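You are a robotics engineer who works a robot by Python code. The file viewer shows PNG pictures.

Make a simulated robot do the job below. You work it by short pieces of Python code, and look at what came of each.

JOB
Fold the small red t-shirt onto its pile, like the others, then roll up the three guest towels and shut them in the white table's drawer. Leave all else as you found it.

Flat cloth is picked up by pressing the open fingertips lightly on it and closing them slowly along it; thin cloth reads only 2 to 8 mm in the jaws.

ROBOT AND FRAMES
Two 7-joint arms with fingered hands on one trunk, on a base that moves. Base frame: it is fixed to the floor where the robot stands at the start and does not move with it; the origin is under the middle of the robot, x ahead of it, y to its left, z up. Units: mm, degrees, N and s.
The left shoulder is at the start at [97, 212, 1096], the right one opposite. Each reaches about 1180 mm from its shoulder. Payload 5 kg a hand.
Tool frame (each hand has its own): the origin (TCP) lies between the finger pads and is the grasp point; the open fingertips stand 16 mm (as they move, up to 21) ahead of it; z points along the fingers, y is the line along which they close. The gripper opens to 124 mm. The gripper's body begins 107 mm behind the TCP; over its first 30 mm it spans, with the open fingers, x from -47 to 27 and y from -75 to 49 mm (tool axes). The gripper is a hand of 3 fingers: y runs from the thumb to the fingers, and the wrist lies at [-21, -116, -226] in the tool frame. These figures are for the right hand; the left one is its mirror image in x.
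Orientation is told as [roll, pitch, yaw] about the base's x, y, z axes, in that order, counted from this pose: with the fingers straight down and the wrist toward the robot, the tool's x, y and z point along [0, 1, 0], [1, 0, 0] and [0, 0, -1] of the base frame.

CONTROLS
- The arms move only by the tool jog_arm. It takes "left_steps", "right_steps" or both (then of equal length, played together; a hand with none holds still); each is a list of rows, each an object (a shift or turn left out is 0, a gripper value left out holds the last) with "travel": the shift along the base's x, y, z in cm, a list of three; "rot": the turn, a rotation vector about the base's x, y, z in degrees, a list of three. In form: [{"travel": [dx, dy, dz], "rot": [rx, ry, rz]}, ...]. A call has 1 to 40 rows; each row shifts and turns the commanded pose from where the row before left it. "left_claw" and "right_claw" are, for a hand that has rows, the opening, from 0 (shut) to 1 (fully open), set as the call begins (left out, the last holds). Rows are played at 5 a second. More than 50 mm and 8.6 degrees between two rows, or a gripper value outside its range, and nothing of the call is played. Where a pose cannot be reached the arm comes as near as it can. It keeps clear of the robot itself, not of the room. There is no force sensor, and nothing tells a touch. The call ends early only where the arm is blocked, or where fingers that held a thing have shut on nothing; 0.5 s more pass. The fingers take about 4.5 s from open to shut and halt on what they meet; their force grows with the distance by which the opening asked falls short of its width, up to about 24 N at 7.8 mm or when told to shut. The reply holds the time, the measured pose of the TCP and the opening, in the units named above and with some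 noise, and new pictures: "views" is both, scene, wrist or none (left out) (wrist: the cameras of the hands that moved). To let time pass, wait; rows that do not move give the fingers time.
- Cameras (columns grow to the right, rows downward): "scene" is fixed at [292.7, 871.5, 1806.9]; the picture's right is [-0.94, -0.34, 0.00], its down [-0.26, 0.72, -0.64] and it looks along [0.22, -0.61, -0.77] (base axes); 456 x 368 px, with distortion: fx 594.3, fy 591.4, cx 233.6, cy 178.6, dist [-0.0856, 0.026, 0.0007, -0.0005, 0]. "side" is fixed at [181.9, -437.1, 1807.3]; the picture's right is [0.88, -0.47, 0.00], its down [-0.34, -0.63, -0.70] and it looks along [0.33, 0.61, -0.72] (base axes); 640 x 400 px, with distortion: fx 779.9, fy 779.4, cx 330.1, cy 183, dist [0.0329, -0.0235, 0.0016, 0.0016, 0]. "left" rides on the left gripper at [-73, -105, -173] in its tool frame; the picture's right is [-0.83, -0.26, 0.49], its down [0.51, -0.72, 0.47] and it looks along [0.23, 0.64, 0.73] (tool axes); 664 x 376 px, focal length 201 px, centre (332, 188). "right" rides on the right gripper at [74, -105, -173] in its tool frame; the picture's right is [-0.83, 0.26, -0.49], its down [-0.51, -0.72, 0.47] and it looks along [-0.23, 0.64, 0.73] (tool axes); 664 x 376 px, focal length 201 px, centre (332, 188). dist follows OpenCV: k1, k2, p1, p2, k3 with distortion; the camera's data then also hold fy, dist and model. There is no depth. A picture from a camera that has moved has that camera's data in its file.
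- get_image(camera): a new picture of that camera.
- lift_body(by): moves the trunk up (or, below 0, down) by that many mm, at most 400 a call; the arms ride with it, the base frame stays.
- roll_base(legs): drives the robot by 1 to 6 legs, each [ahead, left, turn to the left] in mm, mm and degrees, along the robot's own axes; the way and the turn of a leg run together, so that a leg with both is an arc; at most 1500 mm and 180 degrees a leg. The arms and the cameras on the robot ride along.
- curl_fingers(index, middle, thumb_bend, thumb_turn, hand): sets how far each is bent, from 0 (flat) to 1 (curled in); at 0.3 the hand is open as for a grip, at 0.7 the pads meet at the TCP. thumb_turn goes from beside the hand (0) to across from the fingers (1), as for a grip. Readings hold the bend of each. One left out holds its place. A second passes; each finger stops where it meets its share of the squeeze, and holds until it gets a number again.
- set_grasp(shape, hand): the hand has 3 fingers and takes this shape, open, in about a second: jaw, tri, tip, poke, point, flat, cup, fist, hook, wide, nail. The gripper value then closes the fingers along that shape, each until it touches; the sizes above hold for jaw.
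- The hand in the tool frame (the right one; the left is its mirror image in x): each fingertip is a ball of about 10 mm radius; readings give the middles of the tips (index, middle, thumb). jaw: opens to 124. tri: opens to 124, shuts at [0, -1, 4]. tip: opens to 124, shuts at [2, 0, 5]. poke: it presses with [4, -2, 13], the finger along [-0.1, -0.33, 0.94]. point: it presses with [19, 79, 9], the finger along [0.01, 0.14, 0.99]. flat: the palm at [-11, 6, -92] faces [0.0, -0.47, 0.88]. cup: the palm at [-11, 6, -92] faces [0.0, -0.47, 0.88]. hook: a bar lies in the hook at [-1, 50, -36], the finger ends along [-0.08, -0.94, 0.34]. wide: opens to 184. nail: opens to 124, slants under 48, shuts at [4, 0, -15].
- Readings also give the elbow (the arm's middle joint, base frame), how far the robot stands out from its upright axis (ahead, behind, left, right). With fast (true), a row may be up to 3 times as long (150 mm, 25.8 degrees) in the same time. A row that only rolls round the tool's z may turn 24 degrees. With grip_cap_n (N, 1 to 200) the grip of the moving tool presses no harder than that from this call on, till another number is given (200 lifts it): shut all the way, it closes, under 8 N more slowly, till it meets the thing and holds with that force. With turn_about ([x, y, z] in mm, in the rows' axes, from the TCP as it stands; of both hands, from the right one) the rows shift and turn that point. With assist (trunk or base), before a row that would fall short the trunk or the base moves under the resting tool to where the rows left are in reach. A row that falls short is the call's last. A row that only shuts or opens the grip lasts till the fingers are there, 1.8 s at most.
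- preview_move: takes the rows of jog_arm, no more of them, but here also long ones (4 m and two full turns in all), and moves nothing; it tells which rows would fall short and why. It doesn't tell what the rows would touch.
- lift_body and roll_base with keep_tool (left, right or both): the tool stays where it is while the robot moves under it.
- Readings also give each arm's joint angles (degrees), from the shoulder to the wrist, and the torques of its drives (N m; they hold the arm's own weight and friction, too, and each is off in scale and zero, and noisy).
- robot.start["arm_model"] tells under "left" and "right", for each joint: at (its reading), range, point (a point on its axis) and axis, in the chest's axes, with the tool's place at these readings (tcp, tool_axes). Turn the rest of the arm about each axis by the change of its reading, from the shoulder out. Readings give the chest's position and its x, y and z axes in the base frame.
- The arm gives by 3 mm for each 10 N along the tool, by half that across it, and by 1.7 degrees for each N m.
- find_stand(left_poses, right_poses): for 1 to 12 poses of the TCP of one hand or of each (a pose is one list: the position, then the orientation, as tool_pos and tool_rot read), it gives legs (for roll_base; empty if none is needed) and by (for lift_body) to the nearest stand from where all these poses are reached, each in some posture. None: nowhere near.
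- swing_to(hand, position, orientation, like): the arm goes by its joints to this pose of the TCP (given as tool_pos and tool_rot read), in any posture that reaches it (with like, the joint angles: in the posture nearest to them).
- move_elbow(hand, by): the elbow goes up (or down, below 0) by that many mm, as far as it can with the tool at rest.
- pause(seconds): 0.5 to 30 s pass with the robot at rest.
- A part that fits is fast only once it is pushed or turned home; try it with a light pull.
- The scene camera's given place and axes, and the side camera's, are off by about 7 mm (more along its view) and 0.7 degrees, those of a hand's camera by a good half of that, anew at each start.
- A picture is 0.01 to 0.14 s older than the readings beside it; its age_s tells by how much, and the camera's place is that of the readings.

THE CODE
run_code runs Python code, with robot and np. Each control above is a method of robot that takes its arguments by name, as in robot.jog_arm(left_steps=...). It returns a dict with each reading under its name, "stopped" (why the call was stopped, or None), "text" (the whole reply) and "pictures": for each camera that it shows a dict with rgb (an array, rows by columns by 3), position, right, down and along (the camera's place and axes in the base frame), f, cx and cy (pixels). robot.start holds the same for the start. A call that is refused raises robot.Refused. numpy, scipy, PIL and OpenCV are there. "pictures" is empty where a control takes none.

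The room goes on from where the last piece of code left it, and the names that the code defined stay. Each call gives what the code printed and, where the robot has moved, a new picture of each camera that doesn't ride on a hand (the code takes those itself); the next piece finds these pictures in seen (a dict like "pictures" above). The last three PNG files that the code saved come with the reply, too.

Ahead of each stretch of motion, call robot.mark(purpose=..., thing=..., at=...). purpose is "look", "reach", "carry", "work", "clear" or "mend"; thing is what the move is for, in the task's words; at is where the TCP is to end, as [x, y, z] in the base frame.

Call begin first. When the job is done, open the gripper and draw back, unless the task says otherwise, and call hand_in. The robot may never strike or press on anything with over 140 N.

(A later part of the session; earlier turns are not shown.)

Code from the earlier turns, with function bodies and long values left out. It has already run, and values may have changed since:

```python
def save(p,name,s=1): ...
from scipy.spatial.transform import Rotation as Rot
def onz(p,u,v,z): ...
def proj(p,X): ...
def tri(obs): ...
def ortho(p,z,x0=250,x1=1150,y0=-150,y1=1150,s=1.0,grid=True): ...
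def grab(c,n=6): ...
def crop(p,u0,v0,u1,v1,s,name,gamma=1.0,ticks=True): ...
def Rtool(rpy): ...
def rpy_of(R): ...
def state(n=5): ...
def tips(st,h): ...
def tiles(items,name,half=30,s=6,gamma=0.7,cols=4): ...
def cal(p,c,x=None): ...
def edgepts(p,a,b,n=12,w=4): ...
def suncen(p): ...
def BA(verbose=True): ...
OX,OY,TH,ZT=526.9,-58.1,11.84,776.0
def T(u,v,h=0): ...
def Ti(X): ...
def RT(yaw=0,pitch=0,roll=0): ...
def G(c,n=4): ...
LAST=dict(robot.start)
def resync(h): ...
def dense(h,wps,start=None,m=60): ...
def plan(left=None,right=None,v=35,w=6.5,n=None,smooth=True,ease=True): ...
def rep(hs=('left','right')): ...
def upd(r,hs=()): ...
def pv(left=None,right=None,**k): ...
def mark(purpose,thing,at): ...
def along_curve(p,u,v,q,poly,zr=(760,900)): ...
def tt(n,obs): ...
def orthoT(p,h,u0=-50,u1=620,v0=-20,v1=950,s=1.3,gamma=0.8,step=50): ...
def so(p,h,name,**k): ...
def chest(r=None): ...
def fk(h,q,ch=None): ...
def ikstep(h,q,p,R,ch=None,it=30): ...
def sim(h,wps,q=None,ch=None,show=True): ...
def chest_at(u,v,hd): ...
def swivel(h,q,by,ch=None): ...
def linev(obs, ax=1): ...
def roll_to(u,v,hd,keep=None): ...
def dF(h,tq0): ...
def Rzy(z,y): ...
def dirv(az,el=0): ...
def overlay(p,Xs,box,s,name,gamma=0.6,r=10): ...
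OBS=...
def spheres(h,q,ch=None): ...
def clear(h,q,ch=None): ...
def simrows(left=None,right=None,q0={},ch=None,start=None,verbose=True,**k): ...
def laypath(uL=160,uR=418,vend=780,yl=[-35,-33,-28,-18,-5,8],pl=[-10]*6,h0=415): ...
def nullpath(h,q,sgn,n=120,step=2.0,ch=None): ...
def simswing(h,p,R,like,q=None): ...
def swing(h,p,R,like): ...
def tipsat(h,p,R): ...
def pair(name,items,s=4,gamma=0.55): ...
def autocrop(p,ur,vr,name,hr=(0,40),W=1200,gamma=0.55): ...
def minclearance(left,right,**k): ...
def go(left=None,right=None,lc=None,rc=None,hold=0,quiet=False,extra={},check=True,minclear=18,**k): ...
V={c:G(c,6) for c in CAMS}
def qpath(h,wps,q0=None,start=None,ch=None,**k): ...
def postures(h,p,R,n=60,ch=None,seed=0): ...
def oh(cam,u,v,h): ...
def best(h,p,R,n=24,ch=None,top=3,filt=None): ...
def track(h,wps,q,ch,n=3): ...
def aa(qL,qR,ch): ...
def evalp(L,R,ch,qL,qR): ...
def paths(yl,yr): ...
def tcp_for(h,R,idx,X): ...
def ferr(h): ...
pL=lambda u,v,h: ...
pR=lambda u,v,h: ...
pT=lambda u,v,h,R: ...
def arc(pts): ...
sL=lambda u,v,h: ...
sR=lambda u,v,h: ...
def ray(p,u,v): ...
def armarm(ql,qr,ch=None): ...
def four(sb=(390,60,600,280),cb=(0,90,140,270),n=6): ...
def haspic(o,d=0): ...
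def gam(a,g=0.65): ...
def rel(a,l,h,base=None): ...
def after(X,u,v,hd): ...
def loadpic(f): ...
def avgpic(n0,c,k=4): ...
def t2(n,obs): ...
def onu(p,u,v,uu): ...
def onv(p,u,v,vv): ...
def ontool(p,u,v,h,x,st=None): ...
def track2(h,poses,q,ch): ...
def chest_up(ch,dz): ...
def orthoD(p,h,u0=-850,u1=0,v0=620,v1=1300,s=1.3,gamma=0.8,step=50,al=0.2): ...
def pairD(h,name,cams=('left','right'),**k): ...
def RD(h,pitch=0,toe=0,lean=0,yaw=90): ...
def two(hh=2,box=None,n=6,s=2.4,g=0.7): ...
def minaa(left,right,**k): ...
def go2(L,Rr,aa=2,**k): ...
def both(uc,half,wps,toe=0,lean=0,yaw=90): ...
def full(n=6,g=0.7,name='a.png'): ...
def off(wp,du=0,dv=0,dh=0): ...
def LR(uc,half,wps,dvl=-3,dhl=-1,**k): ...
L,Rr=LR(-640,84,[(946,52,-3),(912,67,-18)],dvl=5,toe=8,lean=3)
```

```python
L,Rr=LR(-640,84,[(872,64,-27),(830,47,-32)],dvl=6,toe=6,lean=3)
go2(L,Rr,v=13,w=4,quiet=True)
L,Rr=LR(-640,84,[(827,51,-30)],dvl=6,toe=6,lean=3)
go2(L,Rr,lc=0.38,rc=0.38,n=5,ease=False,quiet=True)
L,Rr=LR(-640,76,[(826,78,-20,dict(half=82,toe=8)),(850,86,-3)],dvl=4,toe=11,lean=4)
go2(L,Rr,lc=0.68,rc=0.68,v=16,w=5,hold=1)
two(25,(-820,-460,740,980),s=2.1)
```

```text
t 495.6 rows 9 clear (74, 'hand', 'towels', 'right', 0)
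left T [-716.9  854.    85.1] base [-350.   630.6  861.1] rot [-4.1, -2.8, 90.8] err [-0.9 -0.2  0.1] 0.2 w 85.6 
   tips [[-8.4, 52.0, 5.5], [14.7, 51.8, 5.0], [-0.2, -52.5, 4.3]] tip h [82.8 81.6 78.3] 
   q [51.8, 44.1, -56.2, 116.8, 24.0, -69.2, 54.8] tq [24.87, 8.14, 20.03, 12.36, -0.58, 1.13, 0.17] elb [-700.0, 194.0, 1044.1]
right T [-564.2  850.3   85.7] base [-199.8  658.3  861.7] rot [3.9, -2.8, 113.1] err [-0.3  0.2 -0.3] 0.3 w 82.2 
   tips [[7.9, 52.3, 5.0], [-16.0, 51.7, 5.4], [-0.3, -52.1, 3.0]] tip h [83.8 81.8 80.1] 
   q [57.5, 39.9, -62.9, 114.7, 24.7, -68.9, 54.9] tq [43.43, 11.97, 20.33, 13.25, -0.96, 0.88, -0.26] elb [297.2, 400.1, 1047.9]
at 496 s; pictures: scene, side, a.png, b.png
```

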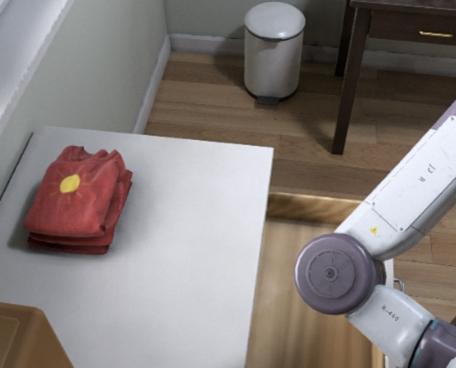

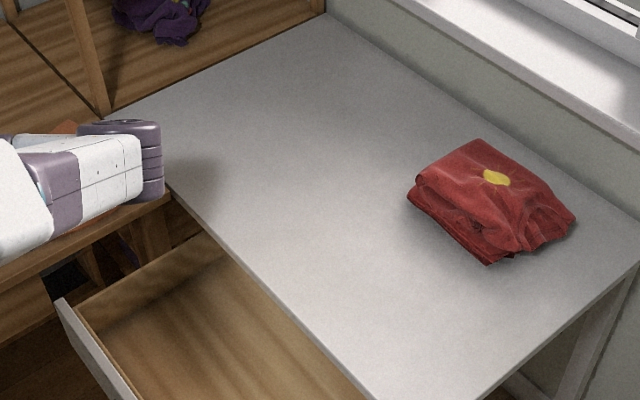

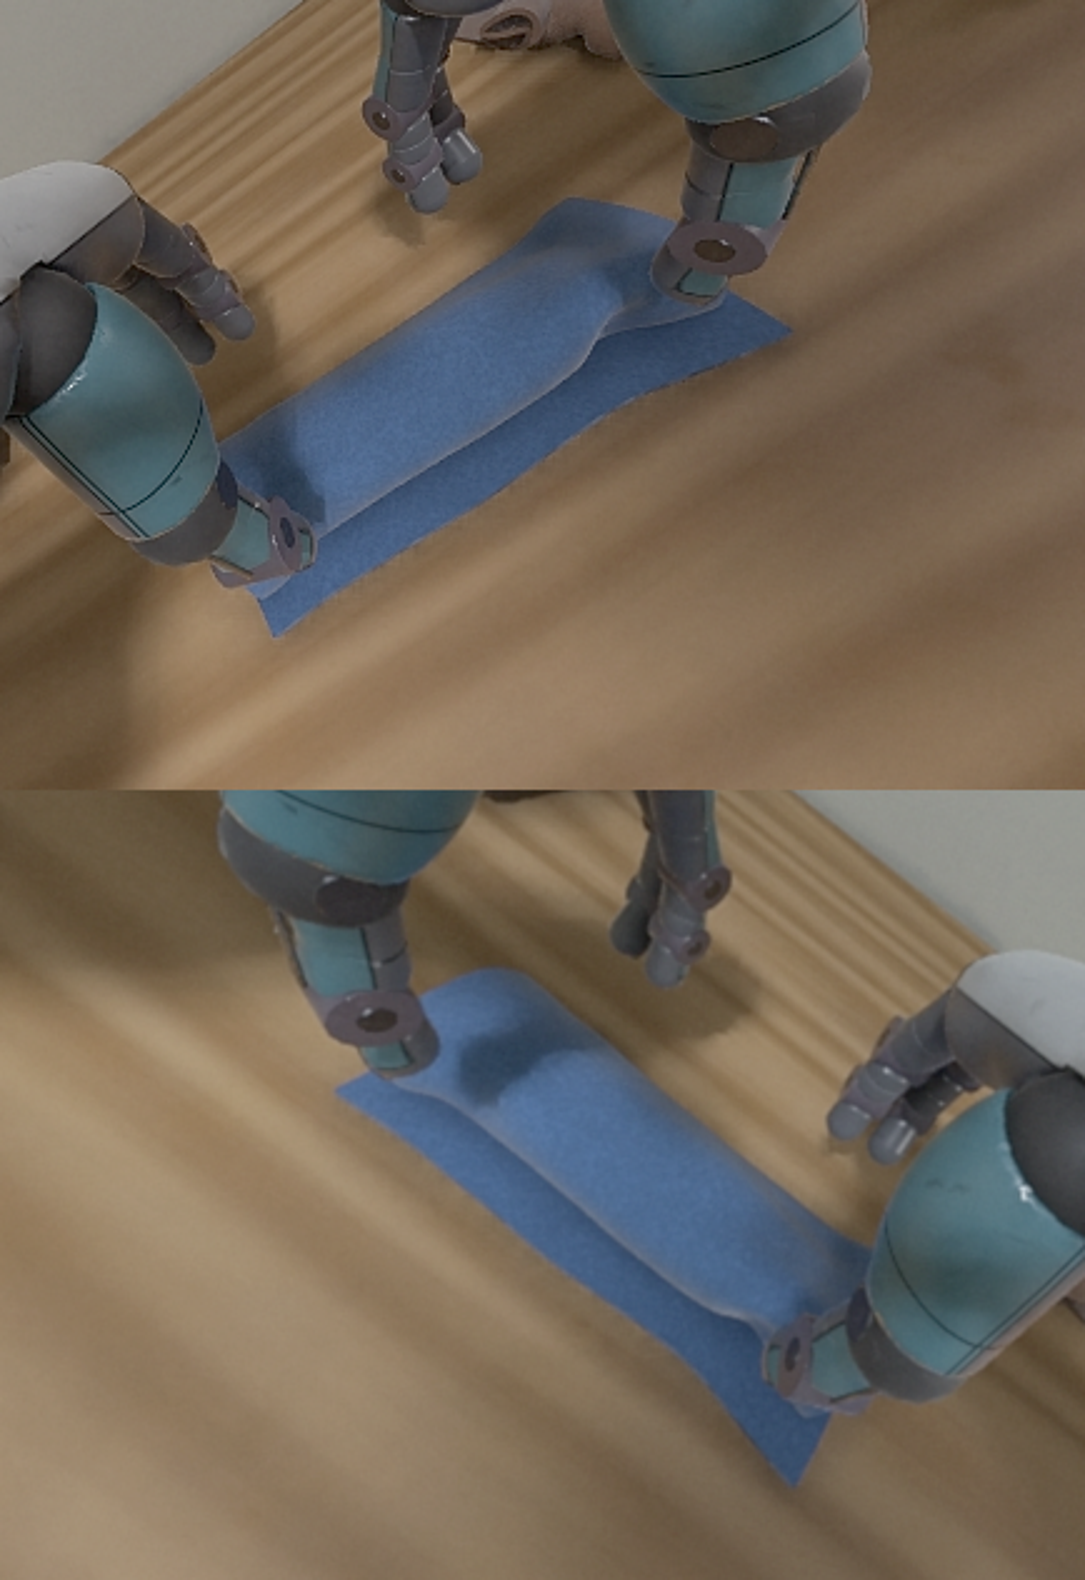

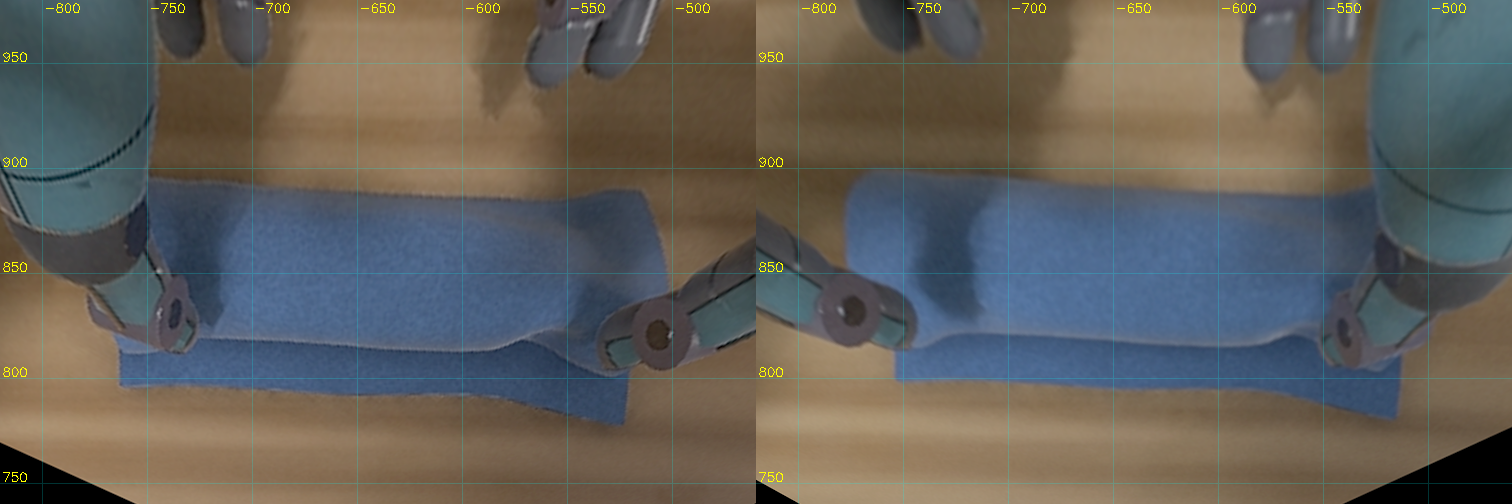

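```python
mark('reach','blue guest towel (roll)',T(-640,854,20))
L,Rr=LR(-640,76,[(851,50,0),(851,19.5,0.5)],dvl=6,dhl=-1.5,toe=11,lean=4)
go2(L,Rr,v=15)
L,Rr=LR(-640,76,[(842,21,-5),(832,24,-11)],dvl=6,dhl=-1.5,toe=10,lean=4)
go2(L,Rr,lc=0.12,rc=0.12,n=12,ease=False)
mark('carry','blue guest towel (roll)',T(-40,330,-100))
L,Rr=LR(-640,76,[(832,75,-11)],dvl=5,dhl=-1,toe=10,lean=4)
go2(L,Rr,v=13)
two(60,(-820,-460,740,980),s=2.1)
```

```text
t 497.2 rows 6 clear (32, 'hand', 'towels', 'right', 5)
left T [-717.1  857.4   19.1] base [-350.9  633.9  795.1] rot [-4.2, 0.6, 90.7] err [-1.2  0.1  1.1] 0.3 w 85.6 
   tips [[-8.4, 52.0, 5.5], [14.6, 51.6, 4.8], [-0.2, -52.5, 4.3]] tip h [13.7 12.7 15.4] 
   q [50.4, 42.0, -58.5, 109.9, 24.0, -65.1, 53.5] tq [22.75, 7.63, 16.27, 11.42, -0.07, 0.59, 0.11] elb [-685.9, 194.1, 1028.1]
right T [-563.8  852.    21.2] base [-199.7  660.1  797.2] rot [4.0, 0.4, 113.1] err [0.  1.  1.7] 0.3 w 82.2 
   tips [[7.9, 52.3, 5.0], [-15.7, 51.1, 4.5], [-0.3, -52.1, 3.0]] tip h [16.4 15.3 18.6] 
   q [55.7, 38.2, -65.1, 108.3, 24.4, -64.9, 53.9] tq [36.86, 12.38, 15.5, 11.77, -0.1, 0.26, -0.2] elb [285.1, 394.0, 1032.0]
t 500.2 rows 12 clear (33, 'hand', 'towels', 'right', 0)
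left T [-716.9  838.9   23.3] base [-346.9  615.9  799.3] rot [-3.8, -10.8, 91.9] err [-1.1  0.7  0.8] 0.3 w 10.8 
   tips [[-8.4, 12.1, 5.0], [16.2, 10.2, 4.9], [-1.7, -18.5, 3.0]] tip h [21.2 19.4 17. ] 
   q [42.9, 44.0, -57.0, 116.0, 7.0, -60.3, 61.2] tq [20.12, 8.89, 15.38, 11.94, -0.33, 0.34, 0.04] elb [-691.8, 147.1, 1010.7]
right T [-564.5  832.9   24.9] base [-196.5  641.3  800.9] rot [4.3, -10.8, 111.6] err [-0.7  0.8  0.9] 0.4 w 12.4 
   tips [[8.4, 13.0, 5.0], [-15.7, 13.1, 4.6], [0.8, -19.1, 2.8]] tip h [23.1 21.7 18.6] 
   q [48.4, 40.6, -63.5, 114.5, 7.6, -60.2, 61.6] tq [33.77, 14.17, 15.0, 13.6, -0.65, 0.2, -0.4] elb [309.0, 351.2, 1011.2]
t 502.0 rows 6 clear (46, 'hand', 'towels', 'right', 0)
left T [-717.4  838.    73.8] base [-347.2  614.9  849.8] rot [-3.8, -10.7, 91.9] err [-1.6  0.7 -0.2] 0.4 w 5.3 
   tips [[-8.5, 9.3, 5.7], [15.6, 8.1, 4.7], [-0.3, -22.0, 4.0]] tip h [70.5 69.7 65.8] 
   q [45.7, 45.4, -55.8, 120.6, 11.0, -65.1, 60.3] tq [22.98, 9.49, 19.18, 12.66, -0.72, 0.81, 0.0] elb [-702.8, 156.9, 1027.0]
right T [-564.5  833.    74. ] base [-196.5  641.4  850. ] rot [4.2, -10.8, 111.5] err [-0.7  0.9 -1. ] 0.4 w 11.8 
   tips [[8.9, 13.0, 5.0], [-16.2, 13.3, 4.8], [0.8, -22.4, 3.5]] tip h [72.2 70.6 66.4] 
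   q [51.3, 41.6, -62.5, 118.8, 11.4, -64.9, 60.7] tq [38.99, 13.99, 18.76, 14.31, -0.96, 0.64, -0.33] elb [314.0, 365.0, 1026.9]
at 502 s; pictures: scene, side, a.png, b.png
```

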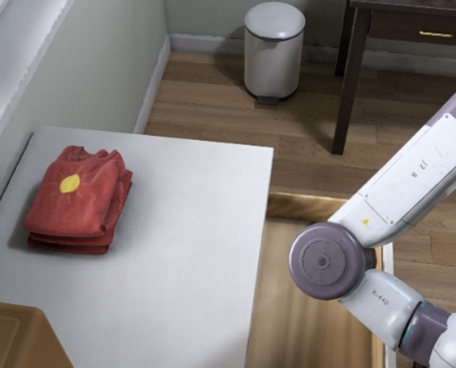

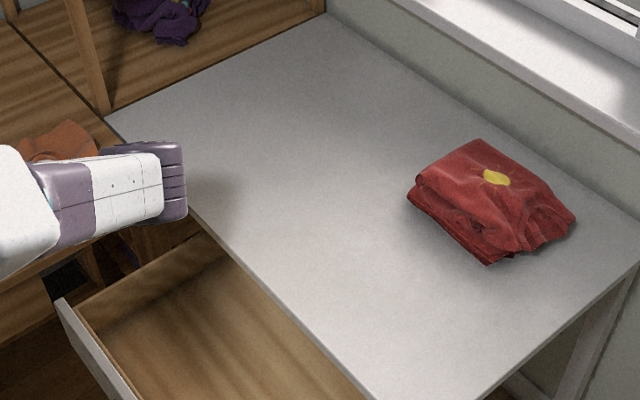

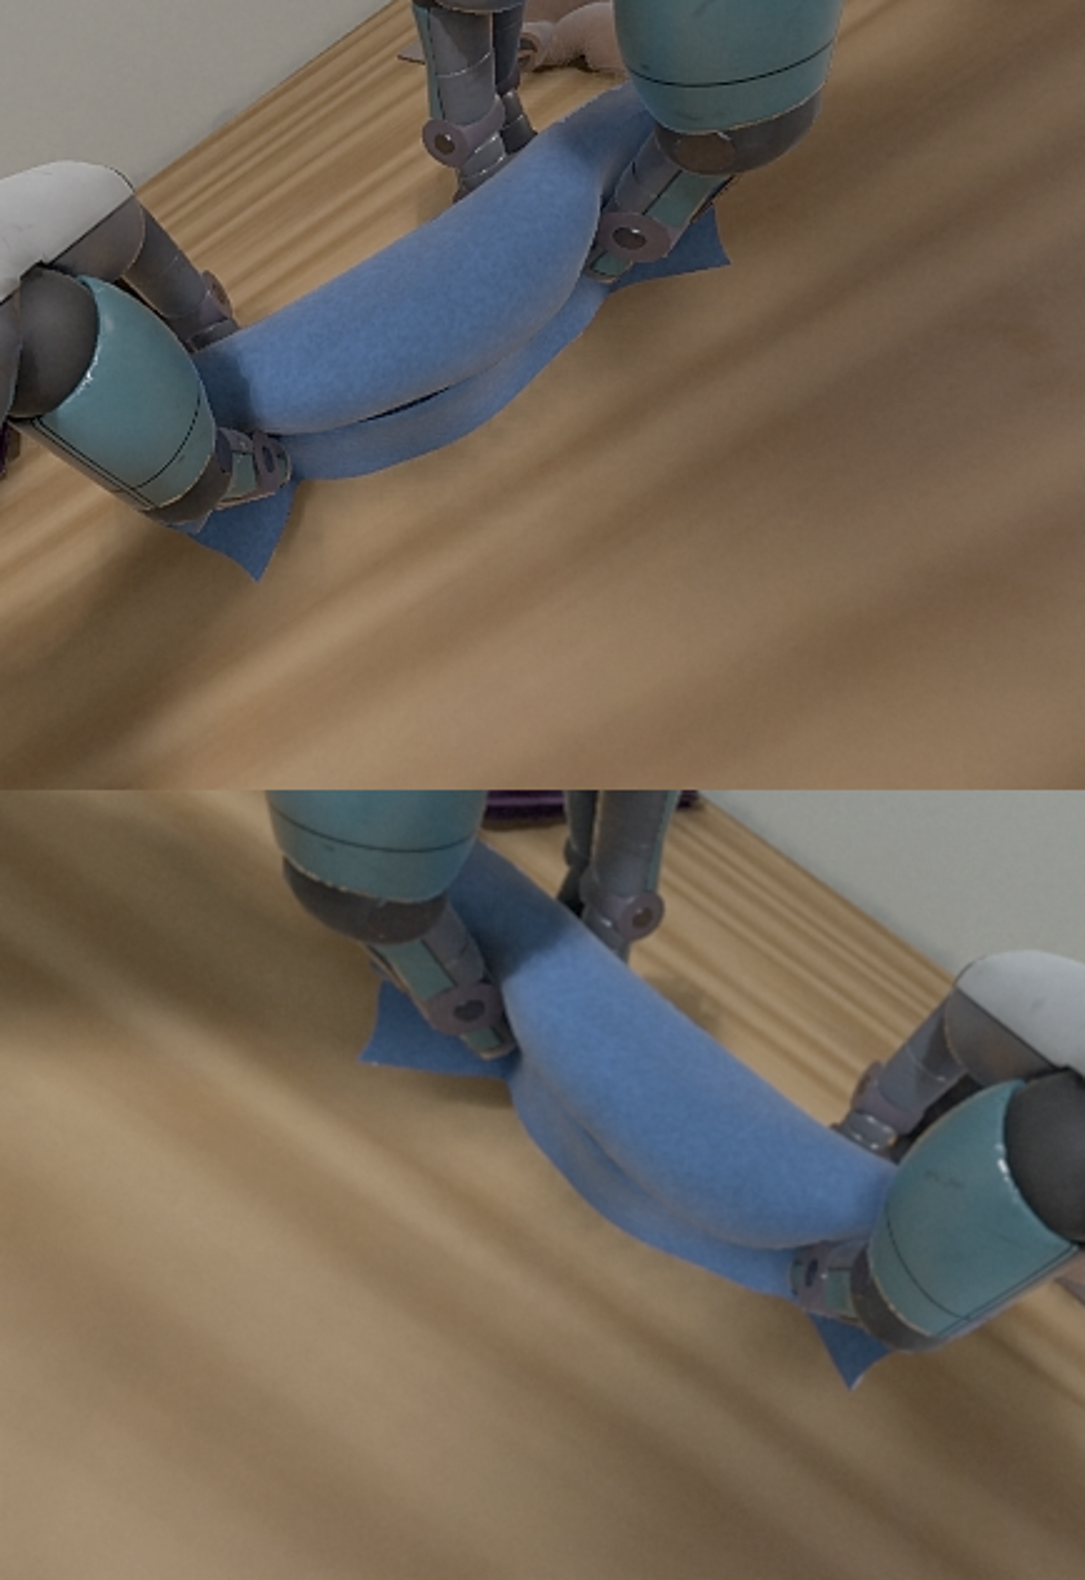

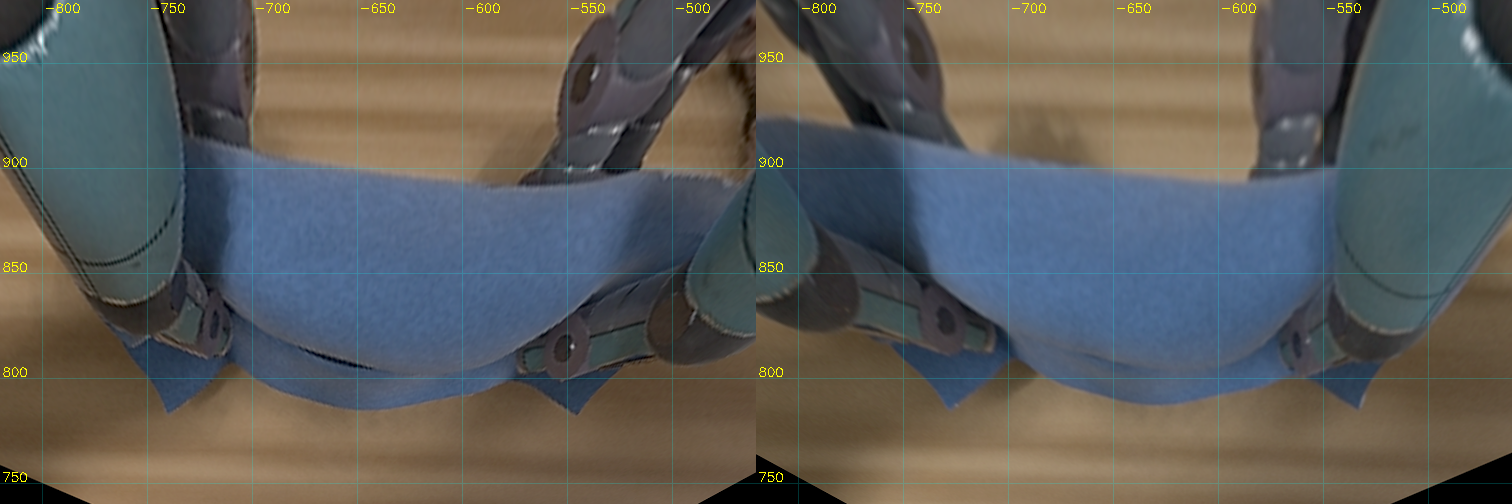

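```python
del OBS['drawer']
OBS['dfront']=([-282,75,-150],[-249,572,-30]);OBS['dleft']=([-280,545,-150],[0,560,-36]);OBS['dright']=([-280,98,-150],[0,113,-36]);OBS['handle']=([-317,265,-96],[-280,392,-84])
OBS['towels']=([-430,670,0],[-20,1220,40])
def atD(u,h,p,vc=328,half=76,toe=10,lean=4,yaw=0):
    e=Rot.from_euler('z',yaw,degrees=True).apply([0,1,0])
    return (T(u+half*e[0],vc+half*e[1],h),RD('left',p,toe,lean,yaw)),(T(u-half*e[0],vc-half*e[1],h),RD('right',p,toe,lean,yaw))
L,Rr=LR(-640,76,[(832,135,-11)],dvl=5,dhl=-1,toe=10,lean=4)
Q,E=simrows(L,Rr)
for hd,bu,bv in ((10,-675,215),):
    ch=chest_at(bu,bv,hd)
    for s in np.linspace(0,1,6):
        c_=chest_at(-639+(bu+639)*s,212+(bv-212)*s,87.8+(hd-87.8)*s);print(round(s,1),clear('left',Q['left'],c_),clear('right',Q['right'],c_))
    for i,h in enumerate(['left','right']):
        print(h,'lands',Ti(fk(h,Q[h],ch)[0]).round(0))
        poses=[atD(-100,20,-12)[i],atD(-70,-60,-18)[i],atD(-45,-100,-20)[i],atD(-125,-100,-5)[i],atD(-200,-100,12)[i]]
        for (q,e),(p,R) in zip(track2(h,poses,Q[h],ch),poses): print('  ',Ti(p).round(0),q.round(0),round(e),'elb',Ti(fk(h,q,ch)[2][3]).round(0),clear(h,q,ch))
```

```text
left 4 rows err 0.2 clear (142, 'hand', 'desk', 0) q [ 49.  46. -54. 125.  16. -70.  59.] elb [-1165.   480.   269.] wr [-780.  689.  331.]
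right 4 rows err 0.2 clear (143, 'hand', 'desk', 0) q [ 55.  43. -61. 124.  16. -70.  59.] elb [-115.  475.  271.] wr [-500.  684.  332.]
  arm-arm (25, 'cam', 'cam', 0)
0.0 (191, 'hand', 'desk') (189, 'fore', 'towels')
0.2 (188, 'hand', 'towels') (152, 'hand', 'towels')
0.4 (151, 'hand', 'towels') (152, 'hand', 'towels')
0.6 (151, 'hand', 'towels') (168, 'hand', 'towels')
0.8 (170, 'hand', 'towels') (200, 'hand', 'table')
1.0 (168, 'elbow', 'towels') (192, 'hand', 'table')
left lands [-81. 423. 134.]
   [-100.  404.   20.] [ 43.  47. -60. 117.  12. -50.  53.] 0 elb [-559.  784.  252.] (106, 'hand', 'table')
   [-70. 404. -60.] [ 38.  42. -58. 105.  -1. -37.  57.] 0 elb [-574.  748.  210.] (40, 'hand', 'table')
   [ -45.  404. -100.] [ 37.  38. -57.  97.  -6. -31.  58.] 0 elb [-568.  722.  189.] (13, 'hand', 'table')
   [-125.  404. -100.] [ 41.  44. -65. 106.  11. -45.  53.] 0 elb [-561.  760.  225.] (56, 'fore', 'towels')
   [-200.  404. -100.] [ 45.  46. -69. 111.  27. -60.  49.] 0 elb [-547.  773.  244.] (44, 'hand', 'dfront')
right lands [-53. 273. 135.]
   [-100.  252.   20.] [ 42.  40. -63. 121.  -5. -72.  73.] 0 elb [-375. -238.  212.] (106, 'hand', 'table')
   [-70. 252. -60.] [ 38.  38. -65. 109. -18. -61.  80.] 0 elb [-396. -224.  189.] (40, 'hand', 'table')
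   [ -45.  252. -100.] [ 38.  35. -65. 102. -23. -55.  83.] 0 elb [-398. -208.  179.] (13, 'hand', 'table')
   [-125.  252. -100.] [ 39.  37. -67. 109.  -5. -65.  76.] 0 elb [-395. -220.  188.] (62, 'hand', 'dfront')
   [-200.  252. -100.] [ 40.  37. -67. 113.  13. -75.  71.] 0 elb [-388. -217.  190.] (44, 'hand', 'dfront')
at 502 s; pictures: none, as the robot has not moved
```

```python
go2(L,Rr,v=20,quiet=True)
roll_to(-675,205,9)
for c in ['side','scene']: V[c]=G(c,4)
full(4)
Xs=np.vstack([tips(LAST,'left'),tips(LAST,'right')])
overlay(V['scene'],Xs,(200,170,456,368),4,'b.png',r=10)
```

```text
t 507.3 base [-176.1, 1.9, 19.0] [-676.  203.    0.] 7.2 chest [-154.9, 11.4, 1337.6] [[0.9057, 0.3091, -0.2902], [-0.3229, 0.9464, 0.0003], [0.2747, 0.0934, 0.957]] [680.0, 260.0, 630.0, 600.0]
left T [-69.5 385.9 134.4] base [379.7 305.3 910.4] rot [-3.7, -10.7, 11.3] err [0. 0. 0.] 0.0 w 5.3 
   tips [[-9.4, 8.6, 4.7], [15.6, 8.1, 4.7], [-0.9, -20.0, 3.7]] tip h [132.  130.3 127.1] 
   q [49.5, 46.4, -54.2, 125.0, 16.1, -70.7, 59.3] tq [22.82, 9.28, 18.99, 11.97, -0.77, 1.03, 0.14] elb [-114.1, 594.0, 1046.9]
right T [-49.3 234.2 134.6] base [430.6 161.  910.6] rot [4.3, -10.8, 31.4] err [0. 0. 0.] 0.0 w 10.8 
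   tips [[8.9, 13.0, 5.0], [-16.2, 13.3, 4.8], [-0.6, -21.7, 3.8]] tip h [132.8 131.2 126.8] 
   q [55.1, 42.5, -60.9, 123.2, 16.8, -69.8, 59.4] tq [40.91, 11.93, 19.05, 13.75, -1.19, 0.72, -0.31] elb [261.0, -388.0, 1048.9]
at 507 s; pictures: scene, side, a.png, b.png
```

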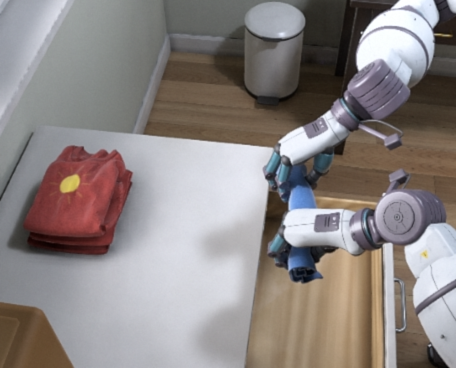

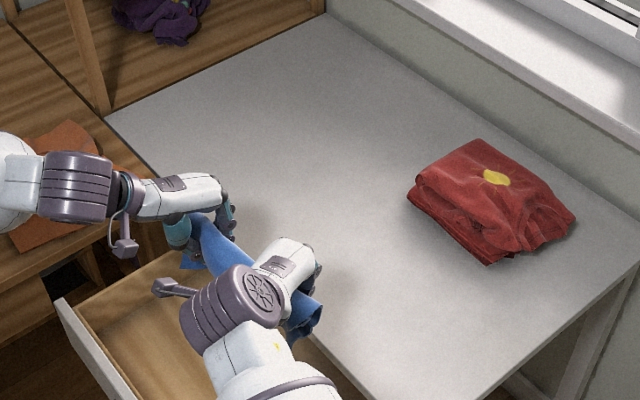

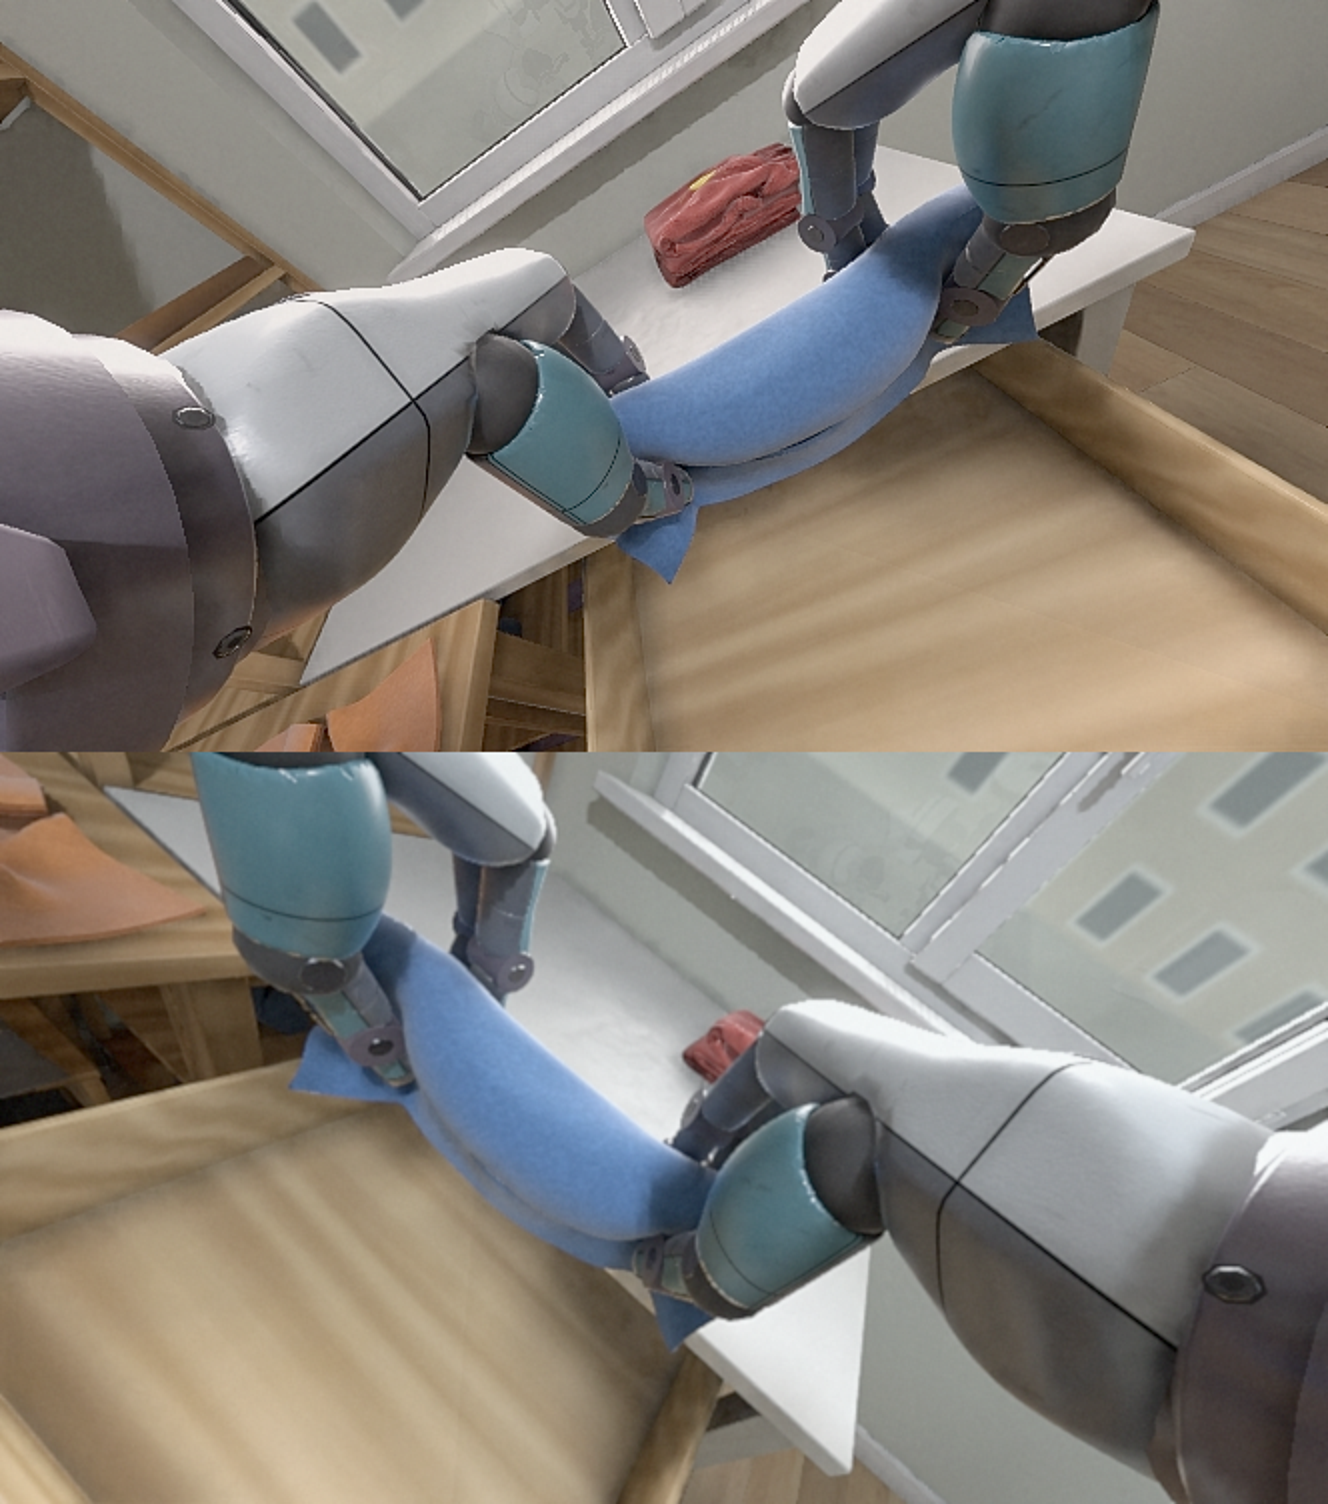

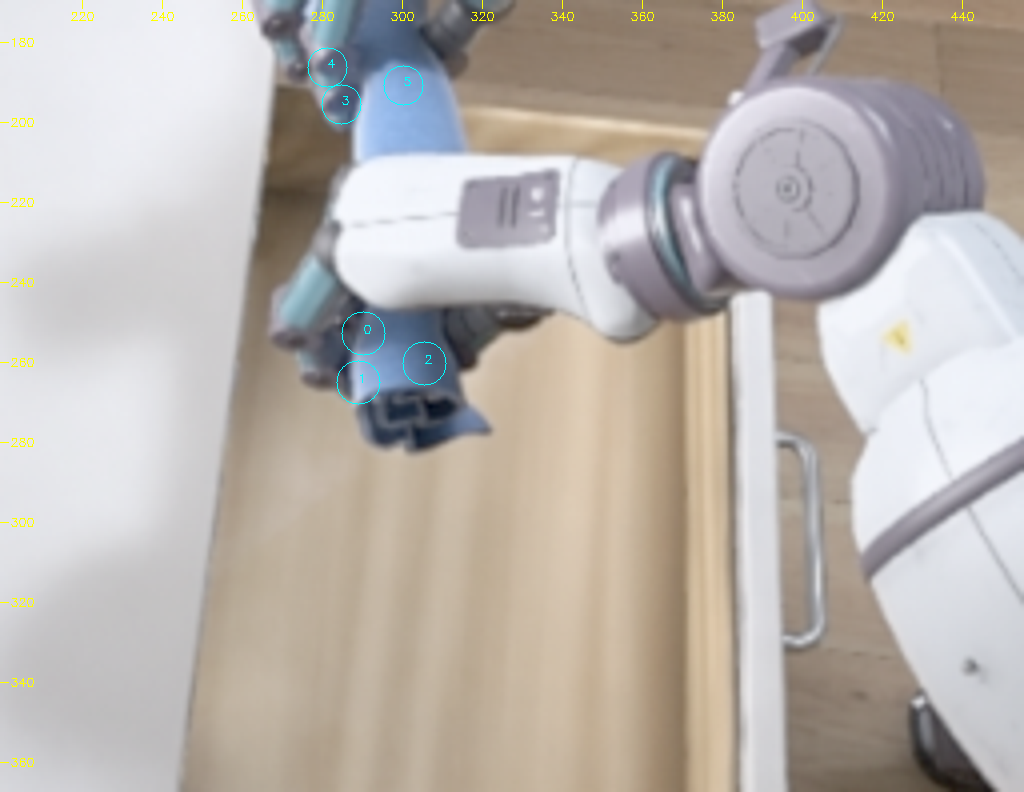

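```python
crop(V['left'],460,150,664,340,5,'a.png',0.8)
crop(V['right'],0,130,230,280,5,'b.png',0.8)
crop(V['right'],280,240,450,376,5,'c.png',0.8)
```

```text
at 507 s; pictures: a.png, b.png, c.png
```

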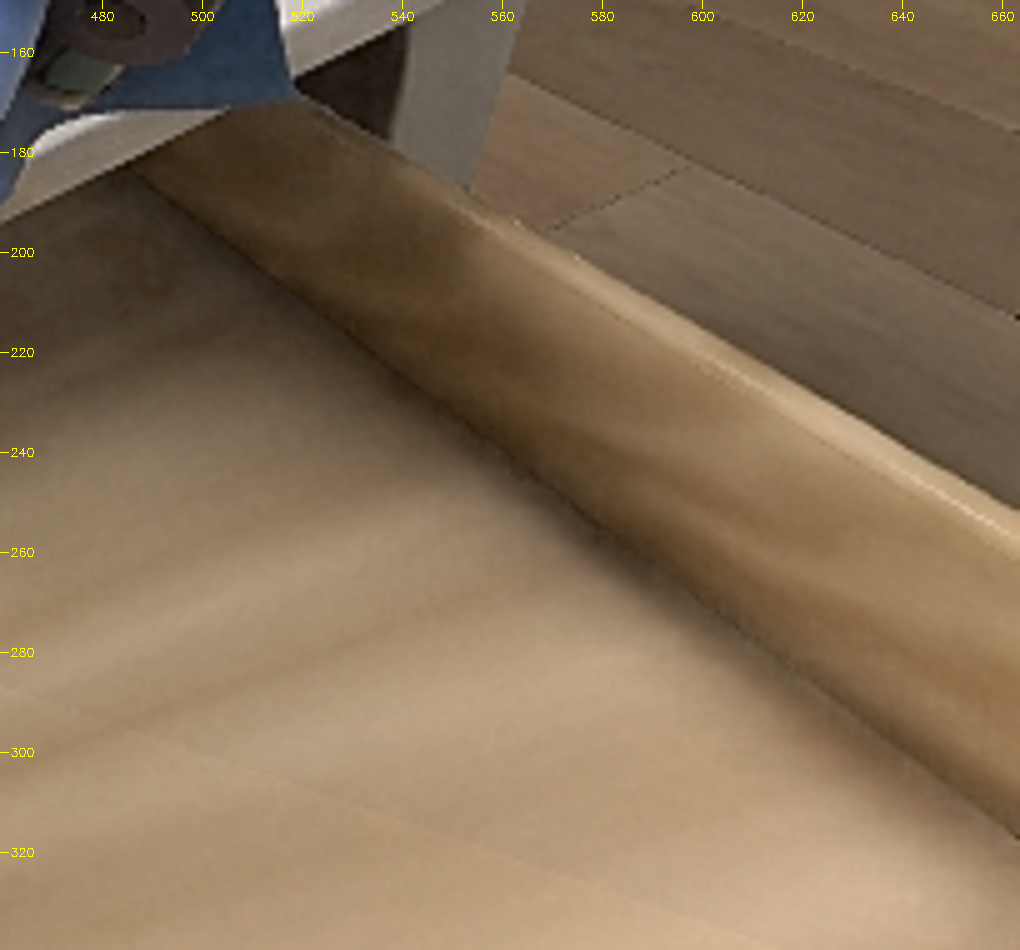

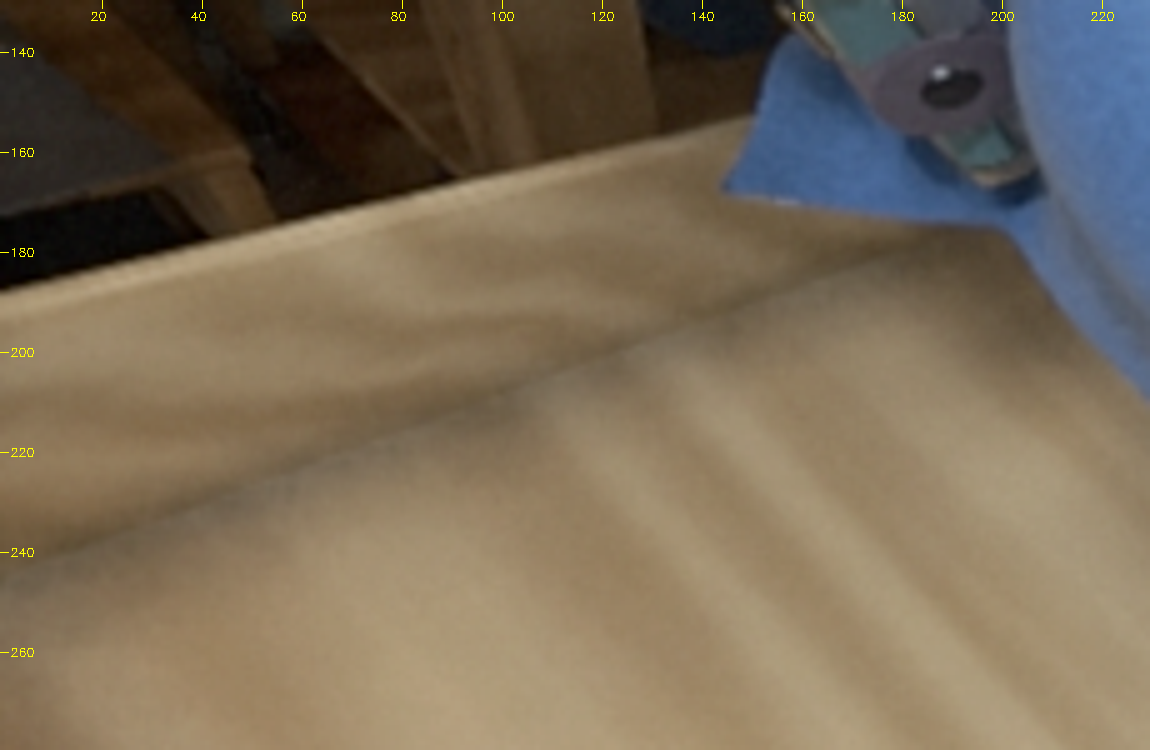

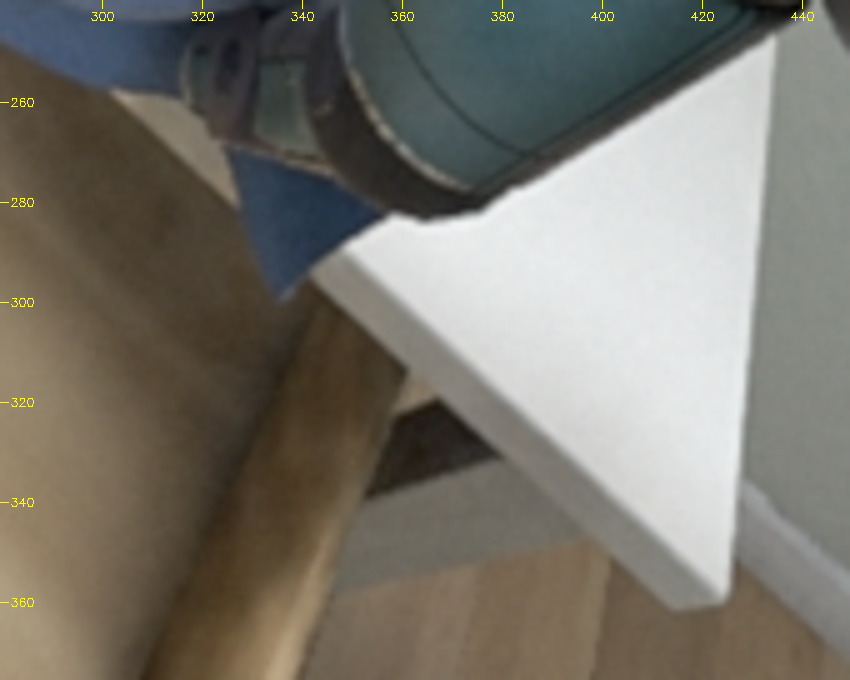

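```python
def line_u(obs):
    A=[];b=[]
    for p,a,c in obs:
        o,d=ray(p,a,c);o_=Ti(o);d_=Ti(o+d)-o_;n=np.array([-d_[2],d_[1]]);n/=np.linalg.norm(n);A.append(n);b.append(n@o_[1:])
    return np.linalg.lstsq(np.array(A),np.array(b),rcond=None)[0].round(1)
print('right rim',line_u([(V['left'],620,233),(V['scene'],330,200)]),'right floor',line_u([(V['left'],600,269),(V['scene'],330,223.5)]))
print('left rim',line_u([(V['right'],60,176.5),(V['side'],140,270)]),'left floor',line_u([(V['right'],100,207),(V['side'],160,296)]))
for vv in (108,113,118): print(vv,onv(V['left'],620,233,vv).round(0),onv(V['left'],600,269,vv).round(0))
for vv in (540,545,550): print(vv,onv(V['right'],60,176.5,vv).round(0),onv(V['right'],100,207,vv).round(0))
print('table corner R cam',Ti(onz(V['right'],425,359,ZT+3)).round(0),onu(V['right'],415,361,0).round(0),'L cam',Ti(onz(V['left'],597,116,ZT+3)).round(0))
```

```text
right rim [102.4 -48.3] right floor [ 104.8 -136.2]
left rim [557.5 -48. ] left floor [349.6 142. ]
108 [-126.  108.  -40.] [-133.  108. -130.]
113 [-128.  113.  -32.] [-134.  113. -121.]
118 [-129.  118.  -25.] [-136.  118. -111.]
540 [-141.  540.  -29.] [-119.  540. -116.]
545 [-140.  545.  -35.] [-117.  545. -123.]
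550 [-139.  550.  -40.] [-116.  550. -130.]
table corner R cam [5. 3. 3.] [  0.   8. -11.] L cam [-1.  6.  3.]
at 507 s; pictures: none, as the robot has not moved
```

```python
def DD(wps,**k):
    o=[atD(*w,**k) for w in wps];return [a for a,b in o],[b for a,b in o]
L,Rr=DD([(-72,40,-12),(-66,-55,-14),(-50,-101,-14)])
simrows(L,Rr,v=25)
mark('carry','blue guest towel (roll)',T(-50,328,-105))
go2(L,Rr,v=25,minclear=0,hold=1)
for c in ['side','scene']: V[c]=G(c,4)
two()
crop(V['scene'],220,190,400,368,5,'b.png',0.7)
```

```text
left 12 rows err 0.1 clear (9, 'hand', 'table', 11) q [ 38.  42. -58.  99.   3. -36.  56.] elb [-541.  734.  212.] wr [-208.  469.   88.]
right 12 rows err 0.2 clear (9, 'hand', 'table', 11) q [ 41.  33. -67. 101. -13. -57.  77.] elb [-394. -205.  178.] wr [-207.  187.   88.]
  arm-arm (26, 'cam', 'cam', 0)
t 510.2 rows 13 clear (9, 'hand', 'table', 'left', 11)
left T [ -49.8  404.4 -100.9] base [395.2 327.5 675.1] rot [-4.2, -14.1, 1.9] err [0.1 0.5 0.1] 0.2 w 5.3 
   tips [[-9.4, 8.6, 4.7], [15.6, 8.1, 4.7], [-0.9, -20.0, 3.7]] tip h [-102.7 -104.6 -109.3] 
   q [38.4, 41.8, -58.2, 99.0, 2.8, -35.5, 55.6] tq [21.68, 9.55, 17.02, 14.57, -0.4, 0.96, 0.17] elb [-152.9, 548.9, 988.1]
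right T [ -49.2  252.9 -101.5] base [426.9 179.3 674.5] rot [3.8, -13.9, 21.9] err [ 0.6  1.  -0.5] 0.2 w 10.5 
   tips [[8.9, 13.0, 5.0], [-16.2, 13.3, 4.8], [-0.6, -21.7, 3.8]] tip h [-102.6 -104.  -110.4] 
   q [41.4, 32.4, -66.6, 100.5, -12.7, -56.8, 76.3] tq [33.09, 10.45, 14.94, 18.5, -1.1, 0.51, -0.25] elb [184.0, -337.8, 954.0]
at 510 s; pictures: scene, side, a.png, b.png
```

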